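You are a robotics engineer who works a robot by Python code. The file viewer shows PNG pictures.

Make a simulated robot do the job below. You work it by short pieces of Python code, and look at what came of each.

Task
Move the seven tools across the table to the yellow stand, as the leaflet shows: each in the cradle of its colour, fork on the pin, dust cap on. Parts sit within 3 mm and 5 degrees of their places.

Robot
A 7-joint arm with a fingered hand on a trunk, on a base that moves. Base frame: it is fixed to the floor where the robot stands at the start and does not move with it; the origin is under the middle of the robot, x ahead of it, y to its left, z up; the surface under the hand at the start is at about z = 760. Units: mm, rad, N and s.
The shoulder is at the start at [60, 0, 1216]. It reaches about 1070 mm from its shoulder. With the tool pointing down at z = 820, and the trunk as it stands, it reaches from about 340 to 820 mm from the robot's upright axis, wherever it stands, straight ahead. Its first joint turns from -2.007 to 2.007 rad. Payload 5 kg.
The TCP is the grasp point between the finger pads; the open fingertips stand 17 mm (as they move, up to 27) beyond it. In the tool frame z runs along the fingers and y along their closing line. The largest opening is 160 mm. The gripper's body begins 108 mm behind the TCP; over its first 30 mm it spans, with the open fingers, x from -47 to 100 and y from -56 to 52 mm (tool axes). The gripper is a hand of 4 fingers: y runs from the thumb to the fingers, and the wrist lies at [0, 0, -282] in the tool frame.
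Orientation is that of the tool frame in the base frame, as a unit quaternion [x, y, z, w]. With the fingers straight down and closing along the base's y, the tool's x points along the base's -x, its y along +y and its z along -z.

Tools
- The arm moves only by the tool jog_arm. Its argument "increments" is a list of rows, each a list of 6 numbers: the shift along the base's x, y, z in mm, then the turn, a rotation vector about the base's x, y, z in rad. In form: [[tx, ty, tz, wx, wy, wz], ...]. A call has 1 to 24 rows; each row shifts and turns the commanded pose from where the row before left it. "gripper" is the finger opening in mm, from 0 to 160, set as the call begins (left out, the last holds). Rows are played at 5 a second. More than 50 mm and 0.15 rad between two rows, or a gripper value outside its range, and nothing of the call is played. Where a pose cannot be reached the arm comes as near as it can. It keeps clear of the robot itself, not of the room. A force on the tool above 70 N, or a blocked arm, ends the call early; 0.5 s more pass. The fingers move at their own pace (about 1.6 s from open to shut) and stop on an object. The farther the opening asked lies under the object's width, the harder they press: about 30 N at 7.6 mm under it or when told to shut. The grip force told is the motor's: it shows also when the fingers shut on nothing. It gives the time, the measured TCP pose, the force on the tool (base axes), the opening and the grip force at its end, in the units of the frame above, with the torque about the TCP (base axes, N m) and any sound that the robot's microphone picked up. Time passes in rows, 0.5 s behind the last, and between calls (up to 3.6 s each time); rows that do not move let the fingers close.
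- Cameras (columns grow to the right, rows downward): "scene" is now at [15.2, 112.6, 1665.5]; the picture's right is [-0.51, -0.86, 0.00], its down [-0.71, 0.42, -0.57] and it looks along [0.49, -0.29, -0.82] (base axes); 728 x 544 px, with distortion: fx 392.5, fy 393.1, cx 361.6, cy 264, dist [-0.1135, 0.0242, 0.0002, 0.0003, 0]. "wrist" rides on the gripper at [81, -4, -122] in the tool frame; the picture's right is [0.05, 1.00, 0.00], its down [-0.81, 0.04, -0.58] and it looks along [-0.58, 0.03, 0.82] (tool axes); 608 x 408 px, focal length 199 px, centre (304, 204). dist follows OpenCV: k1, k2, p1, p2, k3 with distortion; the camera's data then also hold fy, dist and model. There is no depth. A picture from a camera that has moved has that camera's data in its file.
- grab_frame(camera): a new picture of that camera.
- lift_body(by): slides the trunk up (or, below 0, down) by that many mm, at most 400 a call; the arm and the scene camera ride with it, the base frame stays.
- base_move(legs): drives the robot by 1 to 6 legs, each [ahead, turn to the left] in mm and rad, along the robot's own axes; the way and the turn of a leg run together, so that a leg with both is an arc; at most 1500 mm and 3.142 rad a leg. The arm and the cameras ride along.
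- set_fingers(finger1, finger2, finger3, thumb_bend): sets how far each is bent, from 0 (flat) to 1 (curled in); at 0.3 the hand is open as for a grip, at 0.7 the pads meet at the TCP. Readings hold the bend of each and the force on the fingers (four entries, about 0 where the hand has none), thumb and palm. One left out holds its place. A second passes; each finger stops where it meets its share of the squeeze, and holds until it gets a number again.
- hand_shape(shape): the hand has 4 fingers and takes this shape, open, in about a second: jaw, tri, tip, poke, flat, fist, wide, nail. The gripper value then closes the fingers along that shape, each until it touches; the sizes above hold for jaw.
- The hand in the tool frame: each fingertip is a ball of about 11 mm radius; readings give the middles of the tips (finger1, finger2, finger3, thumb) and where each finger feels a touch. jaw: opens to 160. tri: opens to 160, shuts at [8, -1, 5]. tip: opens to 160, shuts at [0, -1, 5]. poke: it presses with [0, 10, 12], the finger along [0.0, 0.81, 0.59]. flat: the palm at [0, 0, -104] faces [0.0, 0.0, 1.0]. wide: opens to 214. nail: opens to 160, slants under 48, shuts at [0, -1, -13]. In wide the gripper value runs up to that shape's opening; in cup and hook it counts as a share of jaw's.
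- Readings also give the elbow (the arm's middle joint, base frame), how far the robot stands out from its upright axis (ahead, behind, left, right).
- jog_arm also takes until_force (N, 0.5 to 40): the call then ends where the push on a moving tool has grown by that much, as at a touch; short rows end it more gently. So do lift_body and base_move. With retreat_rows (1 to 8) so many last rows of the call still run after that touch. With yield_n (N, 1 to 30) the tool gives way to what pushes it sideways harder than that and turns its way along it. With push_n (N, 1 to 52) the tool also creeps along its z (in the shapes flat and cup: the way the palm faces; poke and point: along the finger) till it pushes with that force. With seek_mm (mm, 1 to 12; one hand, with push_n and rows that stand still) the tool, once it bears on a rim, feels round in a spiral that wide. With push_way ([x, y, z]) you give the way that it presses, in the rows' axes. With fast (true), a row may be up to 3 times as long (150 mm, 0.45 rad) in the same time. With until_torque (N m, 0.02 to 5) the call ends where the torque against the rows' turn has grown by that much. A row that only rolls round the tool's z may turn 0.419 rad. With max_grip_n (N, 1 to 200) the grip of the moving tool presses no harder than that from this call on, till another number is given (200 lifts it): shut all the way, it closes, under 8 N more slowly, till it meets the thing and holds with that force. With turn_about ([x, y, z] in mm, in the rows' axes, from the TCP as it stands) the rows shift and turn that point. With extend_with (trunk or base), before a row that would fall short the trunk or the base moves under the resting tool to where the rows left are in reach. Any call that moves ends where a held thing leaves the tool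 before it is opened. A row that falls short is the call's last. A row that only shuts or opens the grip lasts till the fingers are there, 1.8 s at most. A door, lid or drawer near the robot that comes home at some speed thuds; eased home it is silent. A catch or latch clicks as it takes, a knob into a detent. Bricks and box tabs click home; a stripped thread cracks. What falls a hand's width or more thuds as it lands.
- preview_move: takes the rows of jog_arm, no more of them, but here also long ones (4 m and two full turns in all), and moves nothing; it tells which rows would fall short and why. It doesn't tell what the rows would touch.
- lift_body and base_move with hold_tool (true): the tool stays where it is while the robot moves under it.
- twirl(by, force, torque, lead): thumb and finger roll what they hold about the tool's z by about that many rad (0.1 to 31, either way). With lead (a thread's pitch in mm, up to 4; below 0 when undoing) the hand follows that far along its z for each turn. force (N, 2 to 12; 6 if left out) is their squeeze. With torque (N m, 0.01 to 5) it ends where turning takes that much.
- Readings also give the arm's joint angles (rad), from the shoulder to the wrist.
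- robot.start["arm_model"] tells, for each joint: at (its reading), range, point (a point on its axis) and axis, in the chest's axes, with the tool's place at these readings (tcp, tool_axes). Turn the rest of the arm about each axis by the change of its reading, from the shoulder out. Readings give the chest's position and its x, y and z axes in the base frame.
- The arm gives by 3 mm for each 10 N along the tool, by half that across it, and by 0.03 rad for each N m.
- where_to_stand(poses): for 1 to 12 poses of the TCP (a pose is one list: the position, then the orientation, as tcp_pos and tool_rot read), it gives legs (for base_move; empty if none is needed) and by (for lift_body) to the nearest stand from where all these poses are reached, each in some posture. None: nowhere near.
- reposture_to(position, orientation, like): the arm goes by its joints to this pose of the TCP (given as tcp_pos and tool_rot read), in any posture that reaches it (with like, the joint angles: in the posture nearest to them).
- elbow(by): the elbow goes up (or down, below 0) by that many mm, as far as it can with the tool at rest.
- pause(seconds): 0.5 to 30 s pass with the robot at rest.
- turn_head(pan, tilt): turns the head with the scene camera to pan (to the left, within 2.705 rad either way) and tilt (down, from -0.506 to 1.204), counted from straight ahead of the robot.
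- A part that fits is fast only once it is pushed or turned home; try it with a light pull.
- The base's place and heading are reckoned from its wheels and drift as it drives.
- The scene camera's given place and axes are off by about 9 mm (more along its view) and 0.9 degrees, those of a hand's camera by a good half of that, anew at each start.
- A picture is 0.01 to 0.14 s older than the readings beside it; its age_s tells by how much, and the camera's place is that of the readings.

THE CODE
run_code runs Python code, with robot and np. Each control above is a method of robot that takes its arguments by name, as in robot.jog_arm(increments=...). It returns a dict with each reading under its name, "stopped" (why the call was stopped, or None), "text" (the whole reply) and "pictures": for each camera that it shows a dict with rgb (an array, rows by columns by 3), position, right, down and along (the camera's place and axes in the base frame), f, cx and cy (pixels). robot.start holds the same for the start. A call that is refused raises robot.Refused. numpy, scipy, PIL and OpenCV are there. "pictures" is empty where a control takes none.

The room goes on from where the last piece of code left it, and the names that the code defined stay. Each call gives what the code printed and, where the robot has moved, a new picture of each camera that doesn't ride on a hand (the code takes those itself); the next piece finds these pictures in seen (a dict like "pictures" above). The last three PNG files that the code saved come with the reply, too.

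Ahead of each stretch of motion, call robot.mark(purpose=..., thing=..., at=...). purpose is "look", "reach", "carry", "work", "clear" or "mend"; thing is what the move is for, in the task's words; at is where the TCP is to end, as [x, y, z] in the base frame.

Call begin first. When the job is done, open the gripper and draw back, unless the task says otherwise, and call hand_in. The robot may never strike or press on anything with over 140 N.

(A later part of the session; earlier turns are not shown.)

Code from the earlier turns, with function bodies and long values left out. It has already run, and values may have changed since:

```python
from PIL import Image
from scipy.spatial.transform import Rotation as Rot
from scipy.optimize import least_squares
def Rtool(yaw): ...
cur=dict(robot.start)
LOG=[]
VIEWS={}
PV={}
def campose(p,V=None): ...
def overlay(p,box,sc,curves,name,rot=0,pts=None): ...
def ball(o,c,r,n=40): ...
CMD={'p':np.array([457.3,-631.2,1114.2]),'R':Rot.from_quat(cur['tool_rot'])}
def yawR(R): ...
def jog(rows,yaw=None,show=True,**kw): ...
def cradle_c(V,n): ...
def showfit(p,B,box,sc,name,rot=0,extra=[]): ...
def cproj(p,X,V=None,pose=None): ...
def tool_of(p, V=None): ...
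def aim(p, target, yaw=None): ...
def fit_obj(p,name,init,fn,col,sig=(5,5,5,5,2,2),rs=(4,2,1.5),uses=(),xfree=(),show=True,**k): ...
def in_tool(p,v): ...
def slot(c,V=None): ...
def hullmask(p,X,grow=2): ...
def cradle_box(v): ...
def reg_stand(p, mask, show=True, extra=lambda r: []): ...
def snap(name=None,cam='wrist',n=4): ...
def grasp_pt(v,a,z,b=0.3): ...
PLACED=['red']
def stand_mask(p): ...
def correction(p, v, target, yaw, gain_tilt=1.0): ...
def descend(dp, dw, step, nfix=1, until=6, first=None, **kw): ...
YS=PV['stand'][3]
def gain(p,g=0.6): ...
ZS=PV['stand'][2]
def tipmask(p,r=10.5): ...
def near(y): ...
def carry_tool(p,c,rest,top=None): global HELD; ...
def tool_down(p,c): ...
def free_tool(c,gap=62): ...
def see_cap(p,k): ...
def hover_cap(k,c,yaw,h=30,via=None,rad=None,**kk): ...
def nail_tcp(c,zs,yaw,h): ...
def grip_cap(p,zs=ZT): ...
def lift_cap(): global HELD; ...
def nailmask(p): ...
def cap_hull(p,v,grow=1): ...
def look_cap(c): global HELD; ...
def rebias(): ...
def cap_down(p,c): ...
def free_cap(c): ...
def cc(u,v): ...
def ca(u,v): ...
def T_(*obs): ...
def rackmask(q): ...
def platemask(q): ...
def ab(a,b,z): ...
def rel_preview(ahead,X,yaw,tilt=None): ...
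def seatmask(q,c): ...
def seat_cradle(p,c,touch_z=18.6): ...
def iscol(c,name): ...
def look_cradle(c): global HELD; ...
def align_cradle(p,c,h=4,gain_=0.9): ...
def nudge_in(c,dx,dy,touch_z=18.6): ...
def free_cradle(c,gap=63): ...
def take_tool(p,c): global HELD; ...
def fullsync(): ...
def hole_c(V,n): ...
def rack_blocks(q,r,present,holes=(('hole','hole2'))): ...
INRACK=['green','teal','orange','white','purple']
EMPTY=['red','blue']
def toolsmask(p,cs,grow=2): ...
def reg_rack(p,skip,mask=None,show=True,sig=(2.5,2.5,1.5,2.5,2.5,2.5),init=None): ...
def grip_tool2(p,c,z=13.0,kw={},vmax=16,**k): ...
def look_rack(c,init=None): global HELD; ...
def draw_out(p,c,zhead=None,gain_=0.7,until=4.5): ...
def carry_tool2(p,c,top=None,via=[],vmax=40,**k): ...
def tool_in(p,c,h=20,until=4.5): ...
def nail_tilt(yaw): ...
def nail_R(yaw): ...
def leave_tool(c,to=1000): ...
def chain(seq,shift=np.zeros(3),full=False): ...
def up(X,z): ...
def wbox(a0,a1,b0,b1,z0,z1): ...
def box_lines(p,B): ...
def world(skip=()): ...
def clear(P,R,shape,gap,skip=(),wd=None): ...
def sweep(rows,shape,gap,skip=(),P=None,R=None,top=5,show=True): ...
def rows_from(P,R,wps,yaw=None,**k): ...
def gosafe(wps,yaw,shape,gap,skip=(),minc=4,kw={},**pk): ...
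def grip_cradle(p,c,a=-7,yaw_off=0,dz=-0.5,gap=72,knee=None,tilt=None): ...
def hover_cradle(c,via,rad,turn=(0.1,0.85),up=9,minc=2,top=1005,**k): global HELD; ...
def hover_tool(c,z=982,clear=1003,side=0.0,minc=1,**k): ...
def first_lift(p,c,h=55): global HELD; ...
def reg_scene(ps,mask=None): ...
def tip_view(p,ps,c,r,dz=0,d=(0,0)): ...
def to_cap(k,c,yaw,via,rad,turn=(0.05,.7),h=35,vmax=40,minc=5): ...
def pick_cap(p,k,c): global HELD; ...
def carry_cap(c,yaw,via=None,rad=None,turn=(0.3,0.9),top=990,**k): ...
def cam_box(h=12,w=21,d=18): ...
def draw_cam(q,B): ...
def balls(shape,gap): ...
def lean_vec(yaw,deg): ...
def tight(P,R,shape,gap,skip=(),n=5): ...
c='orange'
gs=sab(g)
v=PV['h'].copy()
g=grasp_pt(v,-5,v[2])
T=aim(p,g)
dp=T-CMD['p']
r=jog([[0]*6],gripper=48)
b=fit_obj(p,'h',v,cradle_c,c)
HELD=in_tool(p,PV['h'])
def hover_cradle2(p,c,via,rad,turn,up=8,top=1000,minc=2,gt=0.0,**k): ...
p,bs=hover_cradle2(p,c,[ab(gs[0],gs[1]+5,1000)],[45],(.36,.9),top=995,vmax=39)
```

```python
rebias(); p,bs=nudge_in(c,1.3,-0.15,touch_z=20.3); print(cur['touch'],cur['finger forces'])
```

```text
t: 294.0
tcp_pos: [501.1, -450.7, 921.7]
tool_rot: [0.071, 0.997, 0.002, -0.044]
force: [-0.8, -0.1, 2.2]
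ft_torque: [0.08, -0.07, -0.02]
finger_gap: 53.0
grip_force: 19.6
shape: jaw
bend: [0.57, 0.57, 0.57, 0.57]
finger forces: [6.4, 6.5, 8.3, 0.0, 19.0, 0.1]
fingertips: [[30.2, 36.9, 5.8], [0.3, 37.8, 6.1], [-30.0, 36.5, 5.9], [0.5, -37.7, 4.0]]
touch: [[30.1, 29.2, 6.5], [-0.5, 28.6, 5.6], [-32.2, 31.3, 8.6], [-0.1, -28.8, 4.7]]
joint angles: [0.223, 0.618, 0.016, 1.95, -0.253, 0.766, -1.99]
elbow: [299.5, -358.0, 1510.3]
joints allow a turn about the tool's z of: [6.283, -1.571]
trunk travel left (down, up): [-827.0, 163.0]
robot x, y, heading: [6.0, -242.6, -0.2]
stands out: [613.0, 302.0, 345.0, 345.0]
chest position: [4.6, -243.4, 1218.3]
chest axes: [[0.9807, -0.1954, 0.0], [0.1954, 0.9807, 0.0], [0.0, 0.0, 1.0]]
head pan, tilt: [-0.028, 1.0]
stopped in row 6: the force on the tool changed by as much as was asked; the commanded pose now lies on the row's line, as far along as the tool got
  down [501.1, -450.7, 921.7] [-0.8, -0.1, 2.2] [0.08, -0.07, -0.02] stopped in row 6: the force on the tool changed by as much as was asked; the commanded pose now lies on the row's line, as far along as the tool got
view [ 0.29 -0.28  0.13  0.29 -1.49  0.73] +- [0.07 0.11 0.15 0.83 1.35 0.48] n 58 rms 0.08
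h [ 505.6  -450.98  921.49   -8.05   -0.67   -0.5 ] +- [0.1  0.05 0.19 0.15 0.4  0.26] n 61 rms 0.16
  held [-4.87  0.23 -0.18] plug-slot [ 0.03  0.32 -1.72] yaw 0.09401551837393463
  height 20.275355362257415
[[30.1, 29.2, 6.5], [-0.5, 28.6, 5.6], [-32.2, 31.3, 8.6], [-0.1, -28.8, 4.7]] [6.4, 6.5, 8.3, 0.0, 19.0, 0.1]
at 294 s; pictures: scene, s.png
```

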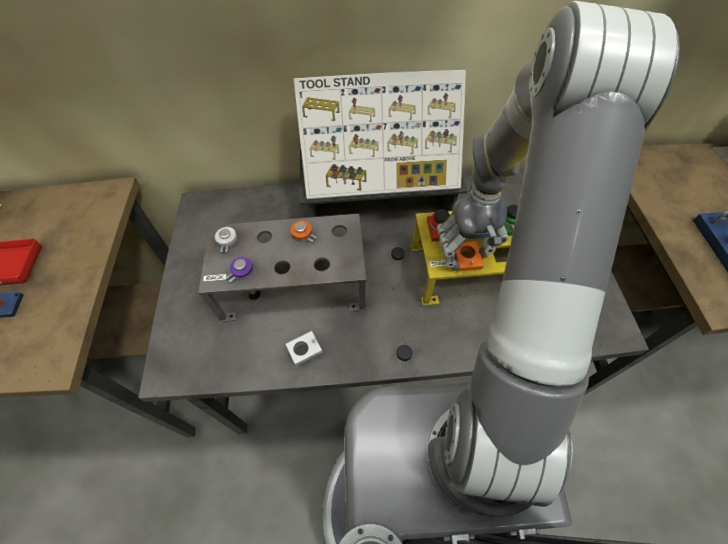

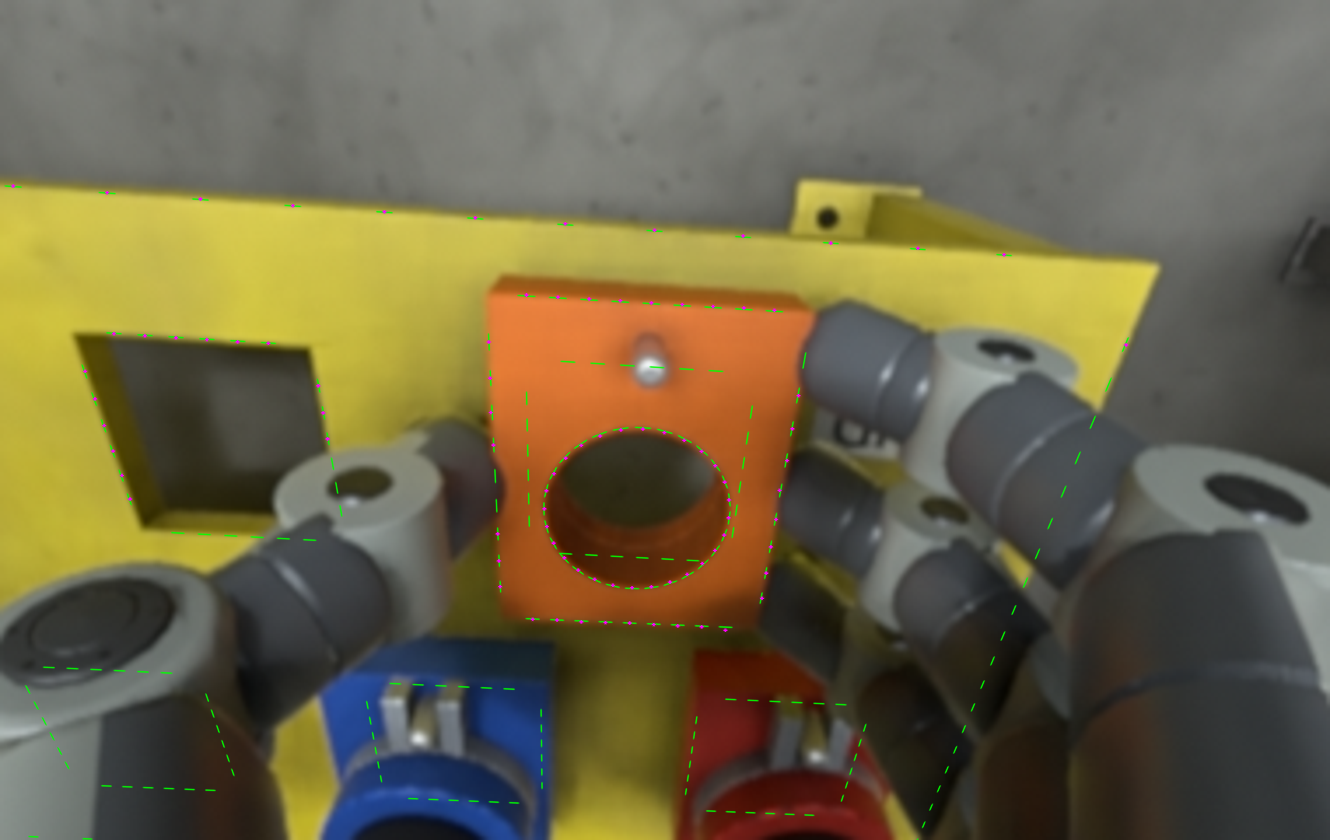

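```python
def free_cradle(c,gap=63,rows=[[0]*6,[0,0,1,0,0,0]]):
    robot.mark(purpose='clear',thing=c+' cradle',at=list(CMD['p']+[0,0,40]))
    r=jog(rows,gripper=gap); print('  ',r['finger forces'])
    p=snap(); v=[*(slot(c)+[0,0,16.3]),YS,0,0]; bs=reg_stand(p,stand_mask(p)|hullmask(p,cradle_box(v)))
    bs.append(fit_obj(p,'k_'+c,v,cradle_c,c,sig=(3,3,3,3,.3,.3),mask=tipmask(p,9),minc=3.5)); print('  seated',PV['k_'+c][:3]-slot(c),PV['k_'+c][3]-YS)
    if c not in PLACED: PLACED.append(c)
    showfit(p,bs,(120,60,500,300),3,'s.png')
    assert abs(PV['k_'+c][2]-ZS-16.3)<1.3
    t,R=tool_of(p); PV['k_'+c][:2]-=0.4*R[:2,0]+[0.4*np.cos(np.radians(YS)),0.4*np.sin(np.radians(YS))]; PV['k_'+c][2]=ZS+16.25
    return p,bs
p,bs=free_cradle(c,rows=[[0,0,.6,0,0,0],[0,0,1.2,0,0,0]])
p,bs=hover_tool(c,minc=0); showfit(p,bs,(100,0,560,280),3,'w.png')
```

```text
t 295.3 tcp [501.1, -451.5, 922.5] yaw -8.0 F [-0.4, -0.3, -0.3] T [0.0, 0.01, 0.02] gap 61.7 grip 0.0 stop None
   cmd [ 500.8 -450.7  924.3] -8.3 meas-cmd [ 0.3 -0.8 -1.8] [-2.33 -2.9   4.8 ] q [0.223, 0.613, 0.016, 1.95, -0.255, 0.771, -1.991]
   [0.0, 0.0, 0.0, 0.1, 0.0, 0.0]
view [-1.35  0.71 -0.33 -0.14  1.11 -0.59] +- [0.07 0.12 0.15 0.86 1.15 0.49] n 59 rms 0.09
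k_orange [ 505.42 -451.    917.31   -8.29   -0.1    -0.13] +- [0.08 0.05 0.17 0.14 0.24 0.19] n 64 rms 0.12
  seated [-0.33  0.55 16.09] -0.14421300808812632
  clearance ['k_orange/f3 5.6 z934', 'stand/f3 14.6 z934', 'k_red/f3 19.4 z934', 'pin_red/f3 20.7 z934', 'pin_orange/f1 27.7 z934']
t 298.7 tcp [658.5, -73.0, 981.4] yaw 42.6 F [0.7, -0.4, -0.6] T [0.02, -0.03, -0.02] gap 61.8 grip 0.1 stop None
   cmd [658.08 -72.13 982.  ] 42.5 meas-cmd [ 0.42 -0.87 -0.6 ] [0.41 4.45 0.44] q [-0.293, 0.763, 0.293, 1.501, -0.541, 1.077, -2.14]
view [ 0.69 -1.23  0.65  2.17  0.68  2.55] +- [0.14 0.12 0.13 1.29 1.58 0.54] n 116 rms 0.30
h [657.11 -70.47 924.41  41.84   0.01   0.01] +- [0.11 0.12 0.29 0.11 0.05 0.05] n 80 rms 0.31 dots [6]
  vs map [ 0.38  0.19 -0.52 -0.7 ]
at 299 s; pictures: scene, s.png, w.png
```

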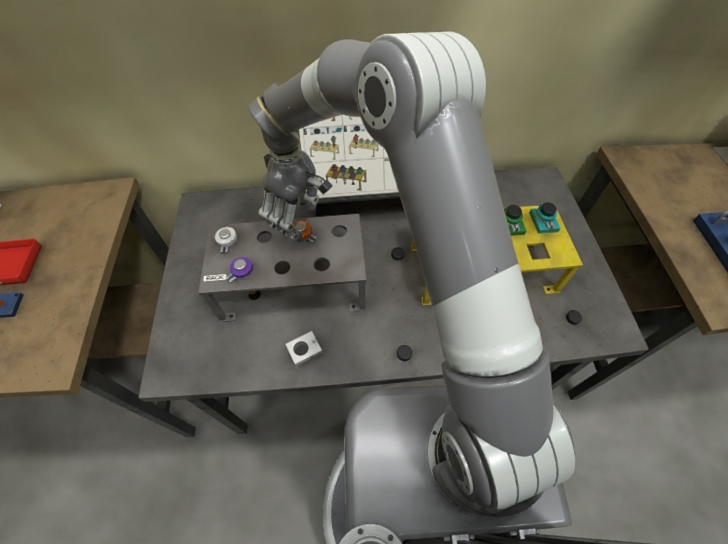

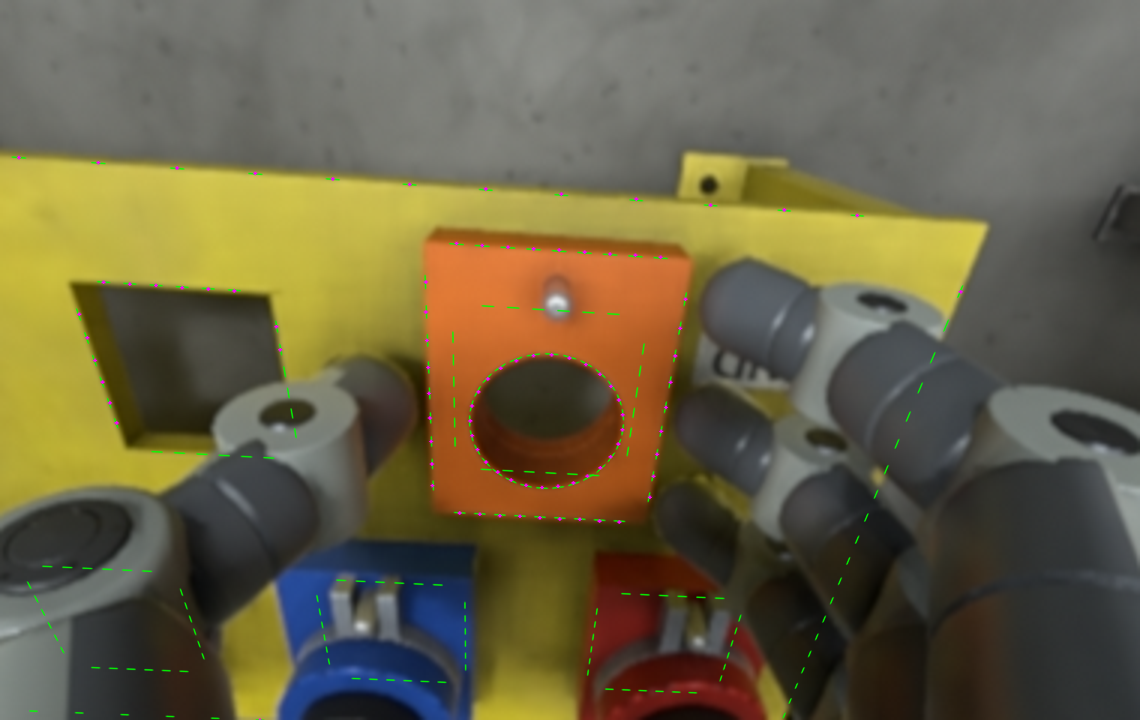

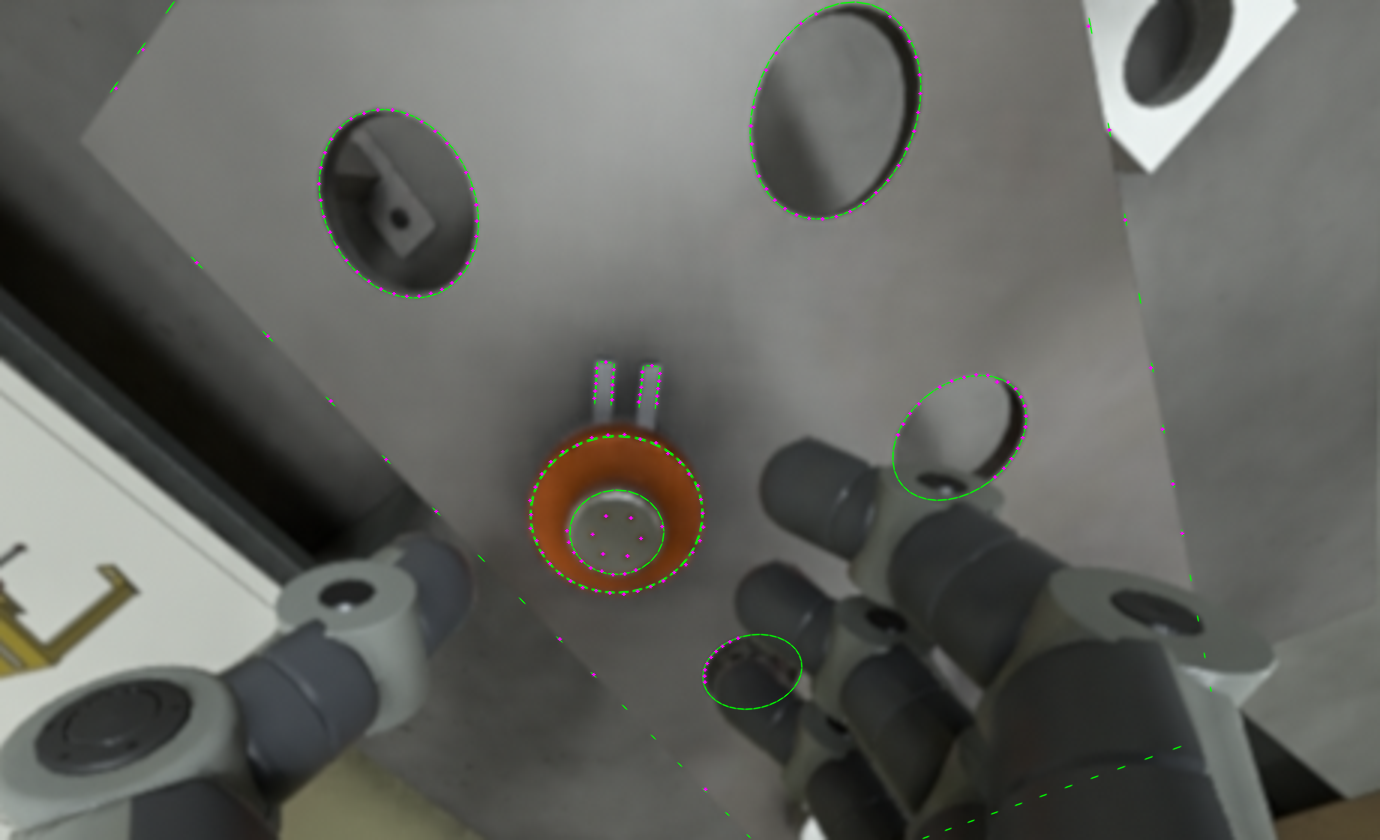

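```python
def tbias(yaw): return np.array([0,0,0,0,.45*np.sin(np.radians(yaw)),-.45*np.cos(np.radians(yaw))])
TBIAS=tbias(42)
p,HELD,bs=grip_tool2(p,c); showfit(p,bs,(220,110,400,250),5,'g.png')
assert cur['touch'][1] and cur['touch'][3] and cur['finger forces'][4]>12 and 8.5<HELD[0][2]<15.5
assert np.hypot(*PV['h'][4:])<3.2
PV['hole5'][:2]=[657.0,-70.5]
INRACK.remove('orange'); EMPTY.append('orange')
p,bs=carry_tool(p,c,np.array([*PV['hole5'][:2],PV['h'][2]]))
TBIAS=tbias(YS)
```

```text
t 300.1 tcp [658.8, -72.2, 936.8] yaw 42.1 F [0.1, -0.6, -0.5] T [0.01, -0.01, -0.01] gap 61.8 grip 0.1 stop None
   cmd [658.76 -71.66 938.25] 41.8 meas-cmd [ 0.04 -0.54 -1.45] [3.02 3.3  4.46] q [-0.3, 0.831, 0.283, 1.504, -0.538, 0.991, -2.089]
t 301.4 tcp [659.8, -71.3, 937.9] yaw 42.1 F [1.6, -0.2, -0.1] T [0.08, 0.02, 0.03] gap 39.6 grip 28.8 stop None
   cmd [658.76 -71.66 938.25] 41.8 meas-cmd [ 1.04  0.36 -0.35] [3.74 1.43 4.46] q [-0.3, 0.831, 0.283, 1.503, -0.538, 0.991, -2.091]
  touch [[22.8, 19.4, 4.8], [1.2, 32.2, 7.1], [-21.4, 15.2, 3.3], [2.4, -19.9, 2.8]] [5.1, 16.9, 1.9, 0.1, 25.1, 0.1] [0.54, -0.57, -0.01]
view [ 0.75 -1.03  0.21  2.27  3.31  0.55] +- [0.05 0.05 0.1  0.58 1.23 0.33] n 100 rms 0.37
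h [655.89 -69.24 925.56  42.18  -1.65  -1.62] +- [0.13 0.15 0.21 0.15 0.24 0.24] n 59 rms 0.44 dots [6]
  held [ 0.69  5.32 11.67] moved [-1.22  1.23  0.88]
t 306.5 tcp [503.9, -457.5, 1085.1] yaw -8.1 F [0.6, -0.7, -2.6] T [0.0, -0.02, 0.02] gap 39.1 grip 22.9 stop None
   cmd [ 504.05 -455.81 1084.44] -8.6 meas-cmd [-0.15 -1.69  0.66] [3.18 0.52 8.34] q [0.271, 0.304, 0.019, 1.922, -0.258, 1.094, -2.194]
  touch [[23.7, 18.4, 4.2], [0.5, 30.5, 7.0], [-21.4, 14.4, 2.6], [2.1, -21.5, 4.1]] [3.5, 13.7, 0.9, 0.0, 16.7, 0.1]
view [ 0.05  0.44  1.5  -1.25 -0.06 -0.05] +- [0.35 0.24 0.26 1.04 1.77 0.65] n 92 rms 0.14
h [ 502.77 -451.49 1073.58   -8.61    0.5     1.63] +- [0.18 0.09 0.21 0.15 0.25 0.22] n 76 rms 0.41 dots [6]
  tip [-5.69  1.39 21.66] top [ -2.65  -0.48 156.11] yaw -0.31949352697311184
at 306 s; pictures: scene, g.png, t.png
```

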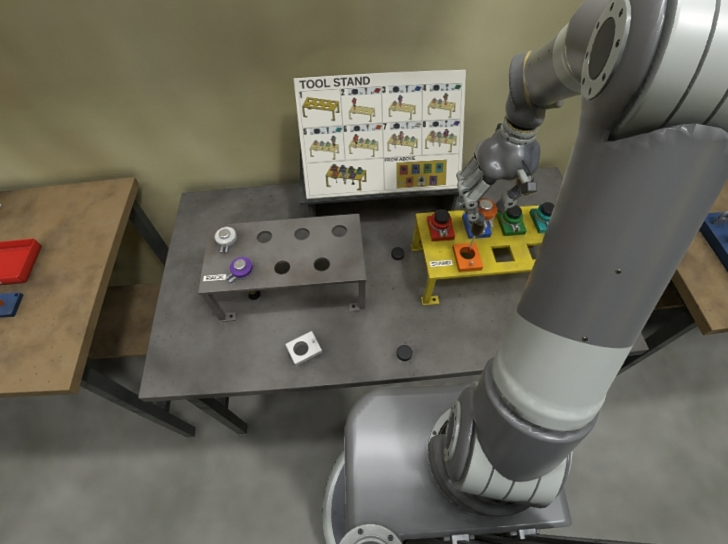

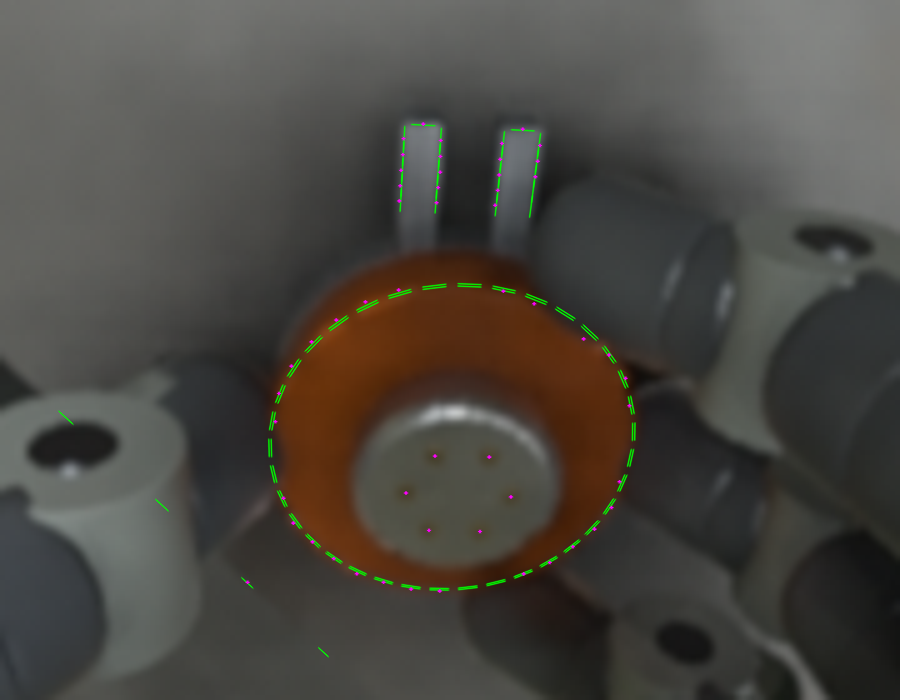

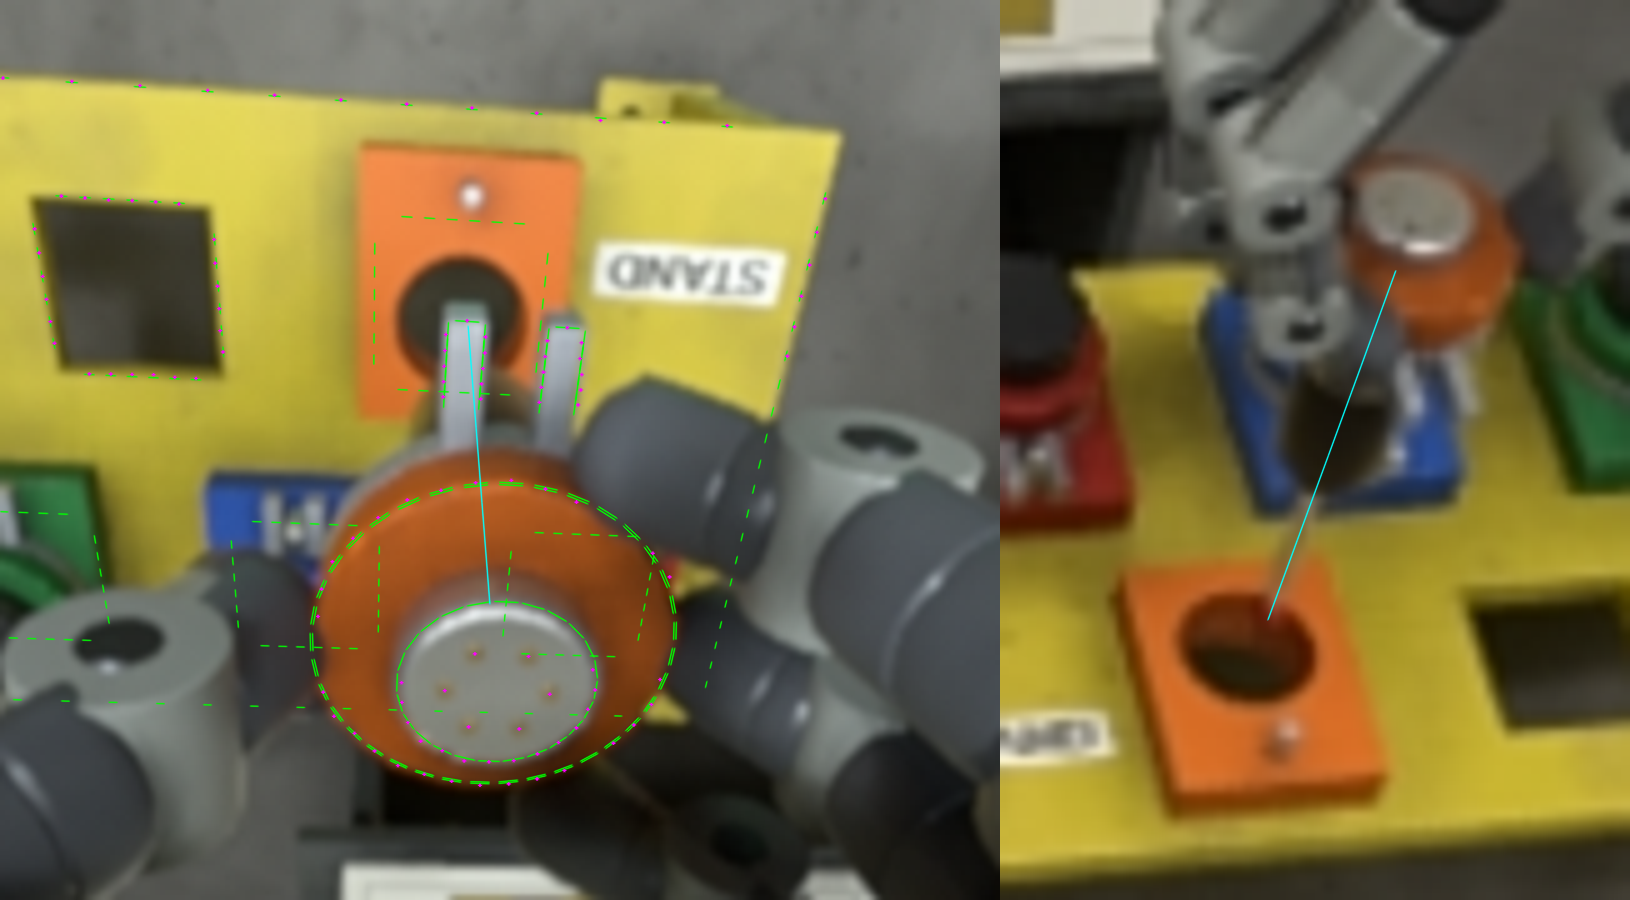

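```python
p,bs=tool_in(p,c,h=19)
```

```text
t 312.3 tcp [506.9, -456.0, 952.8] yaw -8.2 F [0.4, -0.1, -3.2] T [0.03, -0.01, -0.05] gap 37.9 grip 19.2 stop None
   cmd [ 507.06 -455.55  954.86] -8.3 meas-cmd [-0.16 -0.45 -2.06] [4.26 5.39 2.56] q [0.281, 0.525, 0.035, 1.997, -0.154, 0.726, -2.089]
  touch [[22.9, 17.7, 4.4], [1.1, 30.2, 7.5], None, [2.5, -21.9, 3.8]] [2.5, 12.8, 0.1, 0.0, 14.1, 0.1]
view [ 0.86  1.13 -0.13 -1.15  0.1   0.63] +- [0.09 0.1  0.12 0.67 1.33 0.48] n 72 rms 0.09
h [ 506.44 -450.82  940.96   -8.43    1.18    1.4 ] +- [0.18 0.09 0.21 0.16 0.27 0.23] n 76 rms 0.52 dots [6]
  tip [  -1.23    2.79 -110.97] top [ 1.01  0.18 23.49] yaw -0.1385475596909984
at 312 s; pictures: scene, t.png
```

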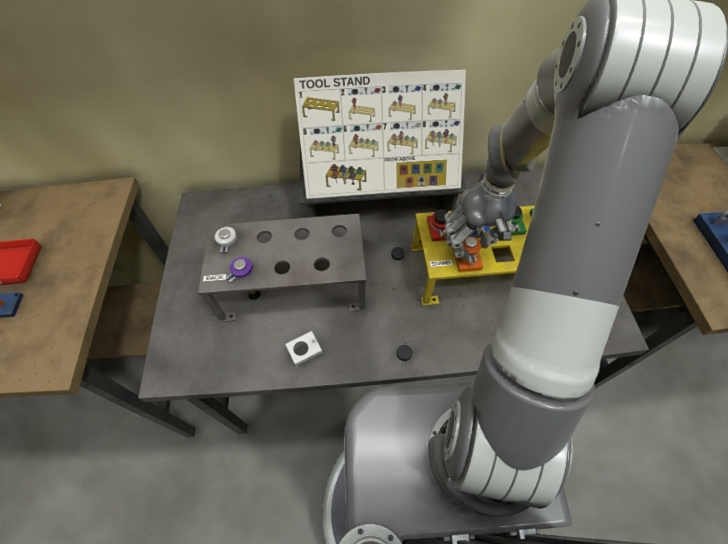

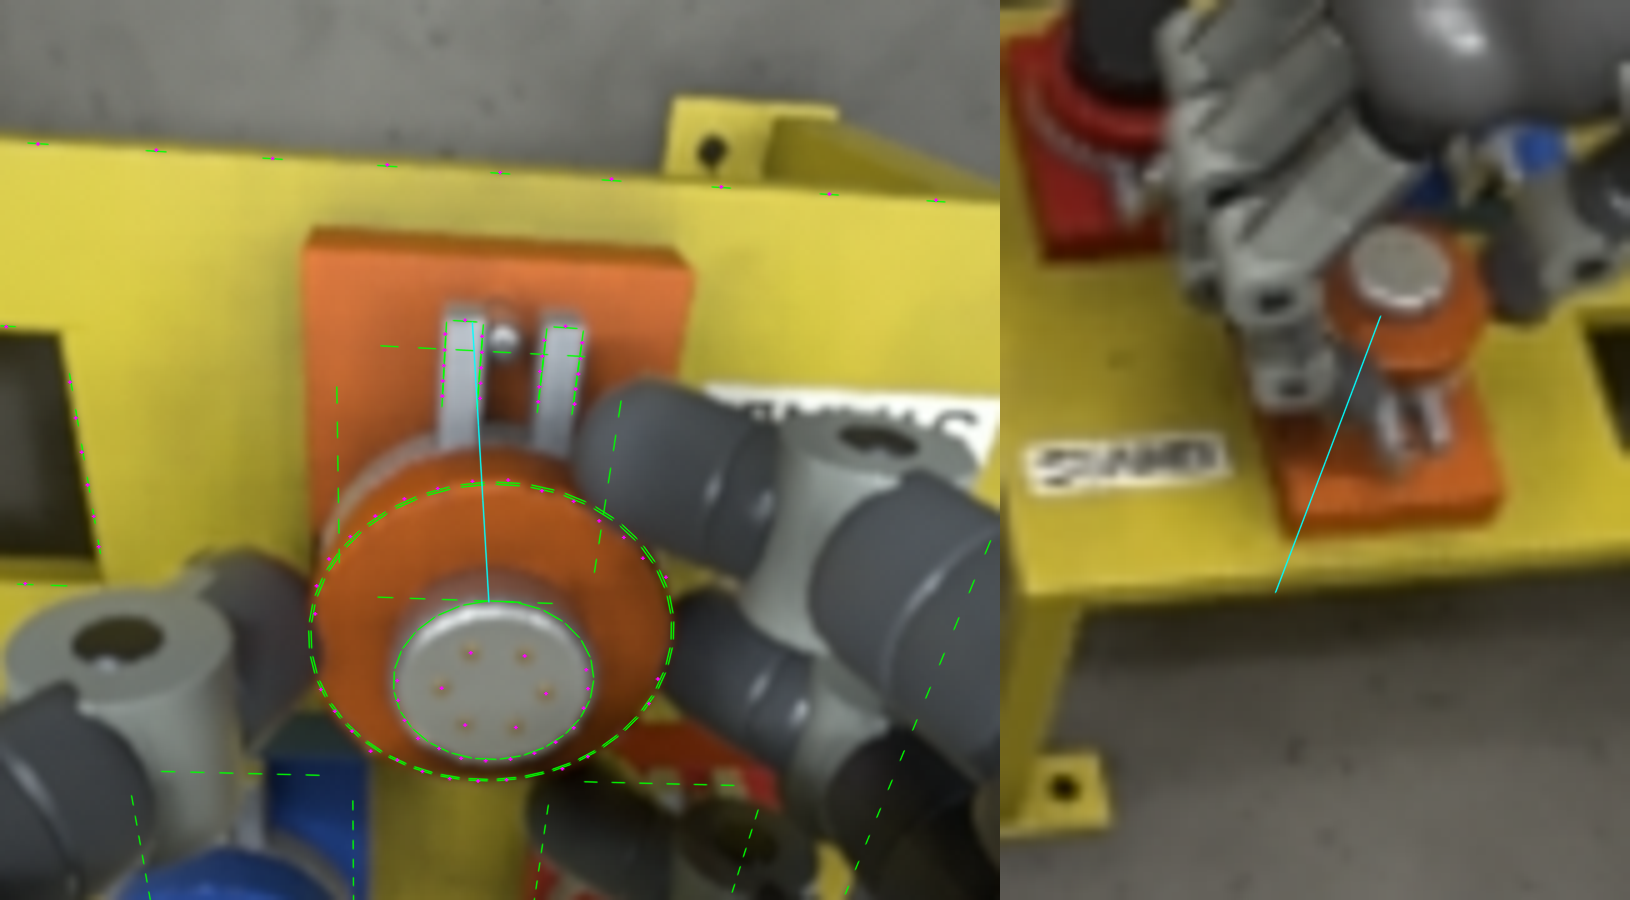

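```python
p,bs=tool_down(p,c)
p,bs=free_tool(c); print(cur['finger forces'])
```

```text
t 313.8 tcp [506.7, -457.2, 936.4] yaw -8.2 F [-0.6, -0.5, -1.1] T [-0.06, -0.02, 0.0] gap 37.9 grip 19.9 stop None
   cmd [ 505.99 -455.7   937.74] -8.1 meas-cmd [ 0.71 -1.5  -1.34] [ 2.72  2.16 -0.23] q [0.276, 0.552, 0.033, 2.014, -0.143, 0.656, -2.061]
view [-0.41  0.94  0.66 -0.63 -0.57  1.04] +- [0.07 0.1  0.11 0.76 1.28 0.49] n 67 rms 0.10
h [ 506.82 -450.93  925.13   -8.58   -0.09    0.33] +- [0.19 0.09 0.21 0.15 0.25 0.24] n 74 rms 0.40 dots [6]
  tip [   1.66   -0.3  -126.83] top [1.4  0.07 7.67] yaw -0.2965559791776524
  above seat 0.2
t 315.3 tcp [507.7, -455.1, 936.1] yaw -8.2 F [0.1, -0.6, -0.2] T [-0.01, -0.03, -0.01] gap 62.3 grip 0.0 stop None
   cmd [ 505.99 -455.7   937.74] -8.1 meas-cmd [ 1.71  0.6  -1.64] [ 2.72  2.16 -0.23] q [0.276, 0.552, 0.033, 2.016, -0.143, 0.651, -2.059]
view [-0.31 -0.03 -0.09 -0.72 -0.63  0.  ] +- [0.07 0.1  0.13 0.8  1.29 0.5 ] n 62 rms 0.10
u_orange [ 506.76 -450.77  925.12   -8.53   -0.11    0.26] +- [0.16 0.07 0.19 0.13 0.2  0.18] n 79 rms 0.39 dots [6]
  rests: vs cradle [1.34 0.23 7.65] vs slot [ 1.01  0.78 23.9 ] yaw -0.38690186538762106
[0.0, 0.1, 0.0, 0.0, 0.0, 0.0]
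at 315 s; pictures: scene, t.png, u.png
```

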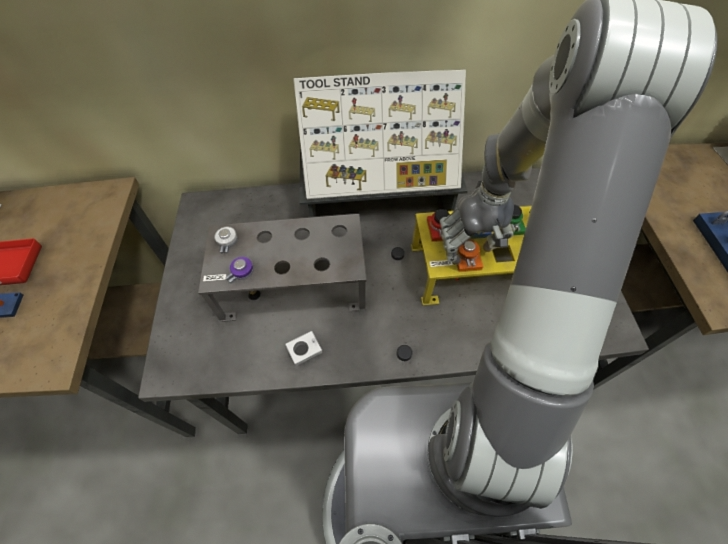

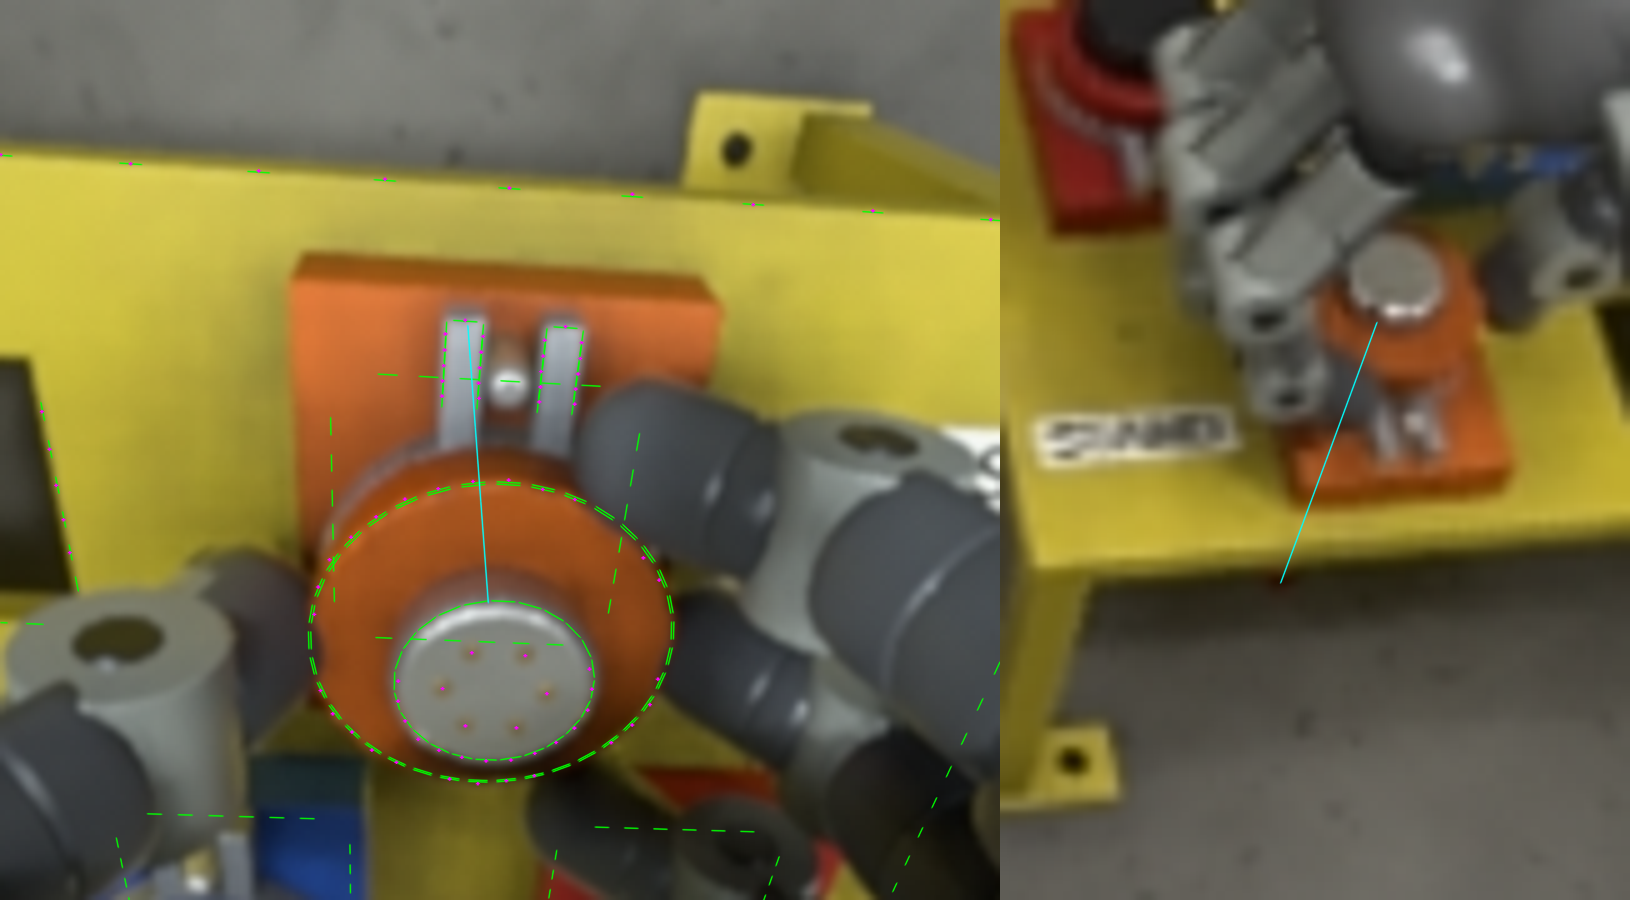

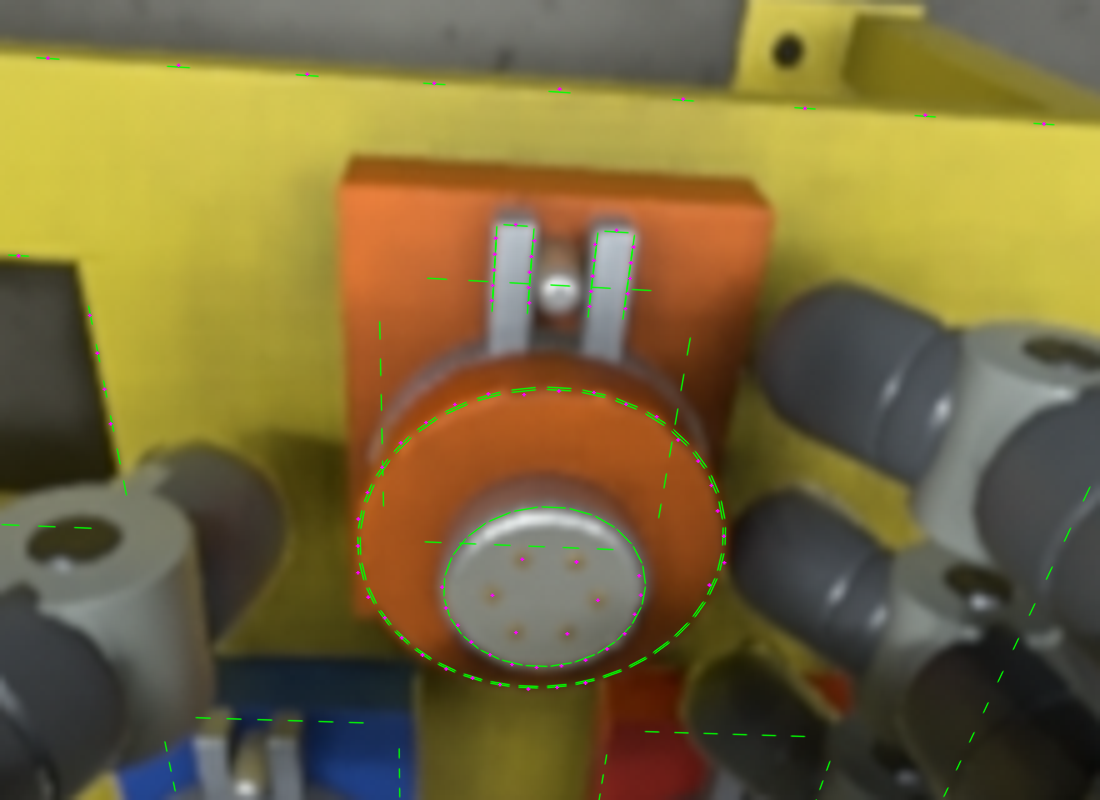

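```python
ps=snap(cam='scene',n=6)
def body_draw(q,secs):
    t,R=q['tcp'],Rot.from_quat(q['quat']).as_matrix(); out=[]
    for C,col in secs: out.append((cproj(q,np.vstack([C,C[:1]])@R.T+t),col))
    return out
def rect_sec(z,x0=-47,x1=47,y0=-56,y1=52): return np.array([[x0,y0,z],[x1,y0,z],[x1,y1,z],[x0,y1,z]],float)
ims=[]
for k in ['S2','S3','S13_','S23_','S80_','S76_','S102_',ps['name']]:
    q=VIEWS[k]; t,R=q['tcp'],Rot.from_quat(q['quat']).as_matrix(); u,w=cproj(q,t+R@[0,0,-125]).astype(int)
    ims.append(overlay(gain(q,.9),(u-50,w-50,u+50,w+50),4,body_draw(q,[(rect_sec(-125),(0,255,0))]),None))
im=Image.new('RGB',(1600,800))
for i,a in enumerate(ims): im.paste(a,(400*(i%4),400*(i//4)))
im.save('t.png')
```

```text
at 315 s; pictures: t.png
```

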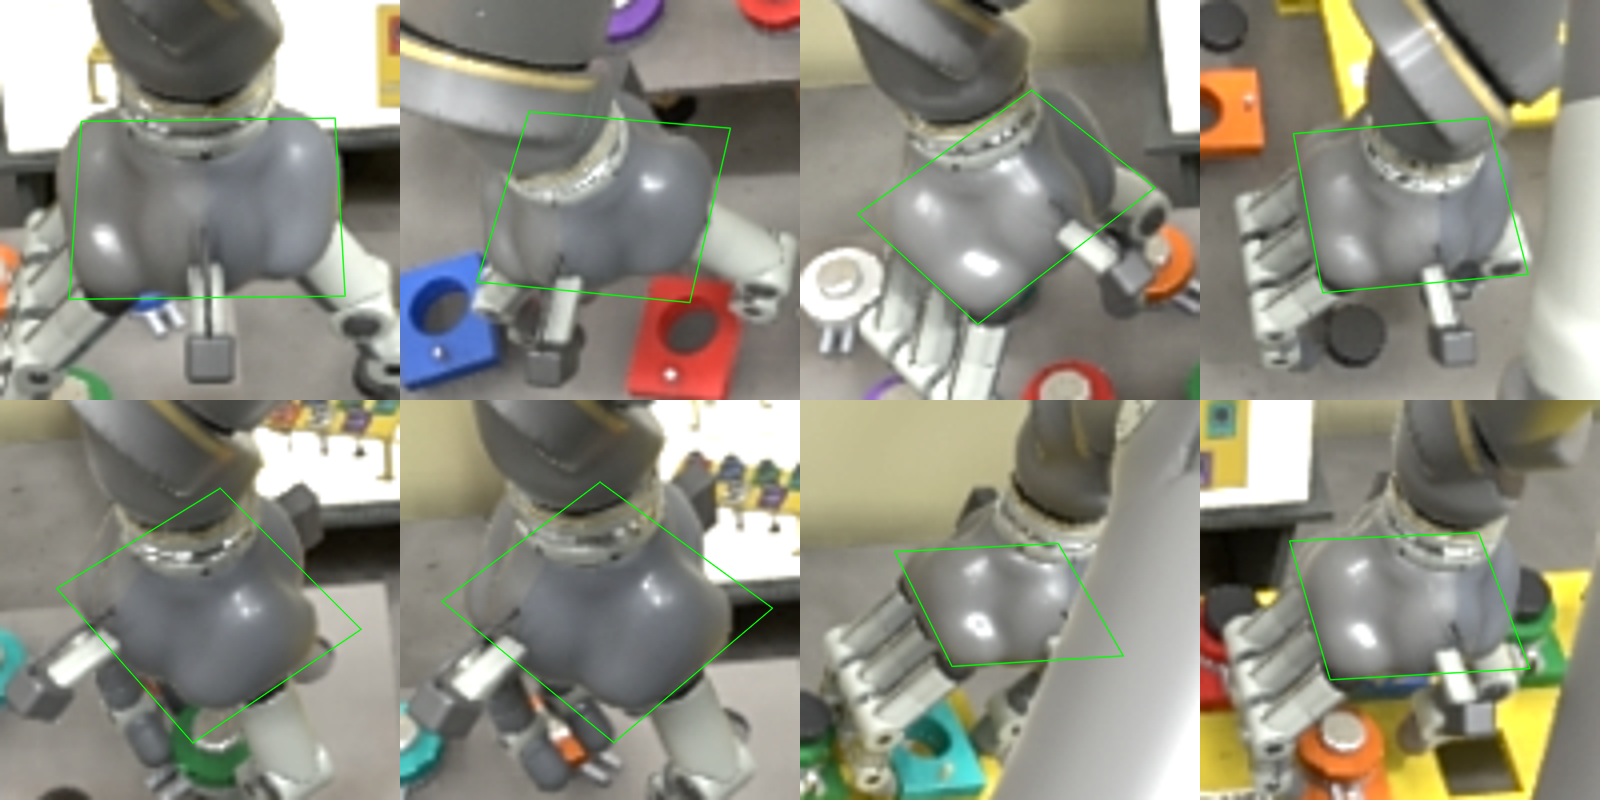

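```python
ks=['S80_','S76_','S102_','S95_','S64_','S13_','S112_','S109_']
rays=[]
for k,(x,y),i in (('S80_',(300,513),4),('S76_',(700,483),5),('S102_',(978,508),6)):
    q=VIEWS[k]; t,R=q['tcp'],Rot.from_quat(q['quat']).as_matrix(); u,w=cproj(q,t+R@[0,0,-125]).astype(int)
    uv=np.array([u-50+(x-400*(i%4))/4,w-50+(y-400)/4])
    f=lambda X,q=q,t=t,R=R,uv=uv:cproj(q,t+R@X)-uv; rays.append(f)
sol=least_squares(lambda X:np.concatenate([f(X) for f in rays]),[-80,0,-160]); print(sol.x,sol.fun)
X0=sol.x; ims=[]
for k in ks:
    q=VIEWS[k]; t,R=q['tcp'],Rot.from_quat(q['quat']).as_matrix(); u,w=cproj(q,t+R@X0).astype(int); o=campose(q)[0]
    ims.append(overlay(gain(q,.9),(u-33,w-33,u+33,w+33),6,[(cproj(q,ball(o,t+R@X0,15,24)),(0,255,0))],None))
im=Image.new('RGB',(1600,800))
for i,a in enumerate(ims): im.paste(a,(400*(i%4),400*(i//4)))
im.save('t.png')
```

```text
[ -59.83    0.11 -146.49] [ 0.82 -1.04 -0.96  1.65 -0.1  -0.93]
at 315 s; pictures: t.png
```

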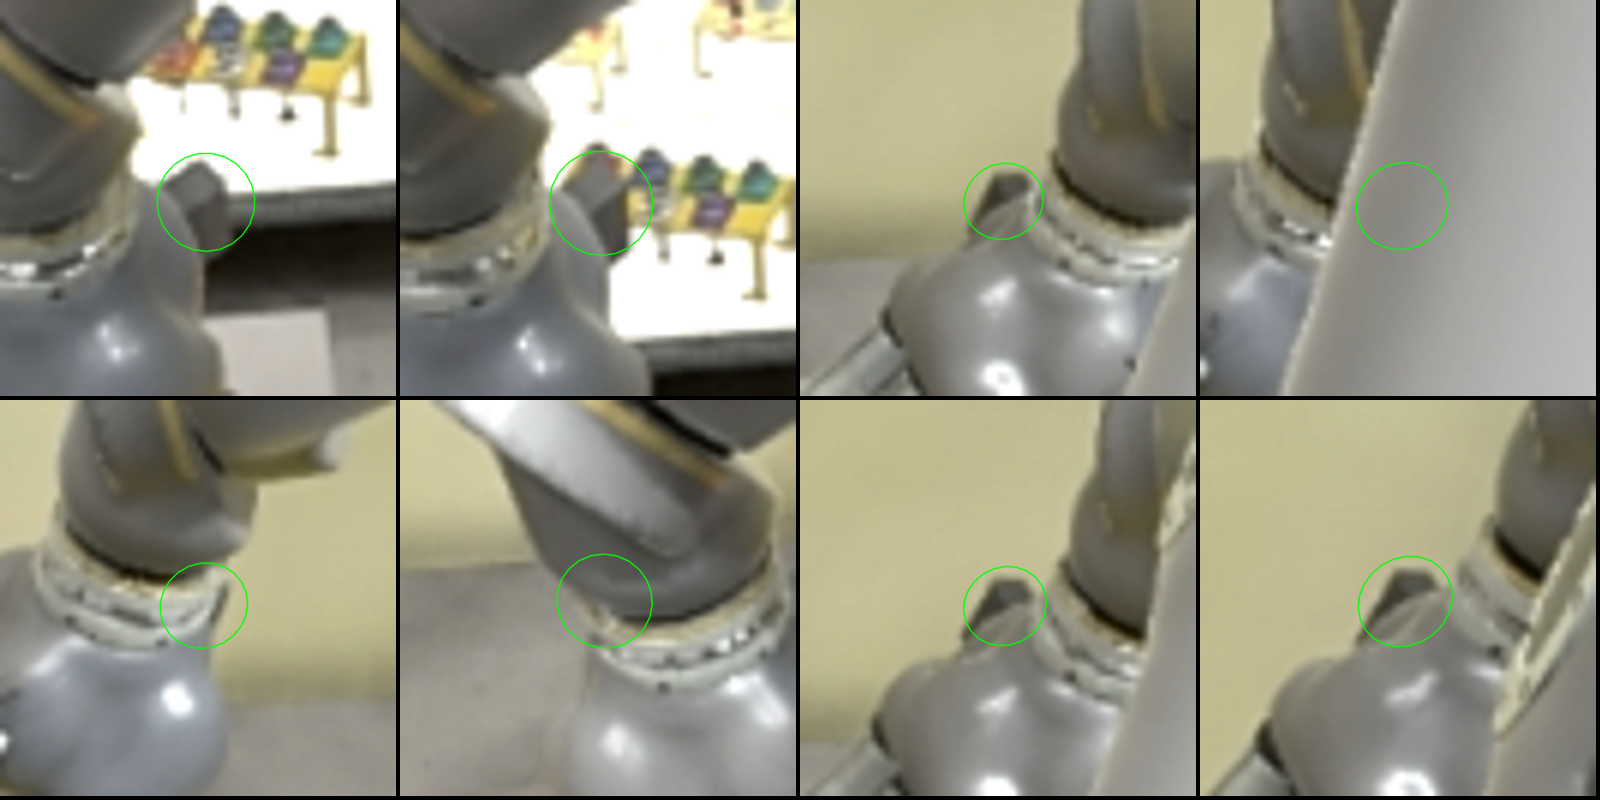

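```python
def logat(t): return min(LOG,key=lambda l:abs(l['t']-t))
r2=list(rays)
for t_,uv in ((218.8,(330,313)),(221.8,(331,315)),(282.2,(368,233)),(285.6,(370,240)),(298.7,(267,158))):
    l=logat(t_); t,R=np.array(l['tcp_pos']),Rot.from_quat(l['tool_rot']).as_matrix()
    r2.append(lambda X,t=t,R=R,uv=np.array(uv):(cproj(ps,t+R@X)-uv)*.7)
    print(t_,'cam at',cproj(ps,t+R@[86,-4,-131]),'box at',cproj(ps,t+R@X0))
sol=least_squares(lambda X:np.concatenate([f(X) for f in r2]),[-80,0,-160]); print(sol.x,sol.fun)
```

```text
218.8 cam at [393.53 298.8 ] box at [325.92 312.7 ]
221.8 cam at [392.94 299.85] box at [328.72 313.09]
282.2 cam at [428.43 231.78] box at [366.42 233.81]
285.6 cam at [426.38 241.  ] box at [366.19 243.06]
298.7 cam at [323.72 190.45] box at [267.58 159.37]
[ -57.2     0.11 -148.41] [-0.36 -0.99 -2.09  1.72  0.62 -0.8  -2.02 -0.7  -0.8  -1.8  -0.37  0.16 -1.95  1.76  0.92  0.79]
at 315 s; pictures: none, as the robot has not moved
```

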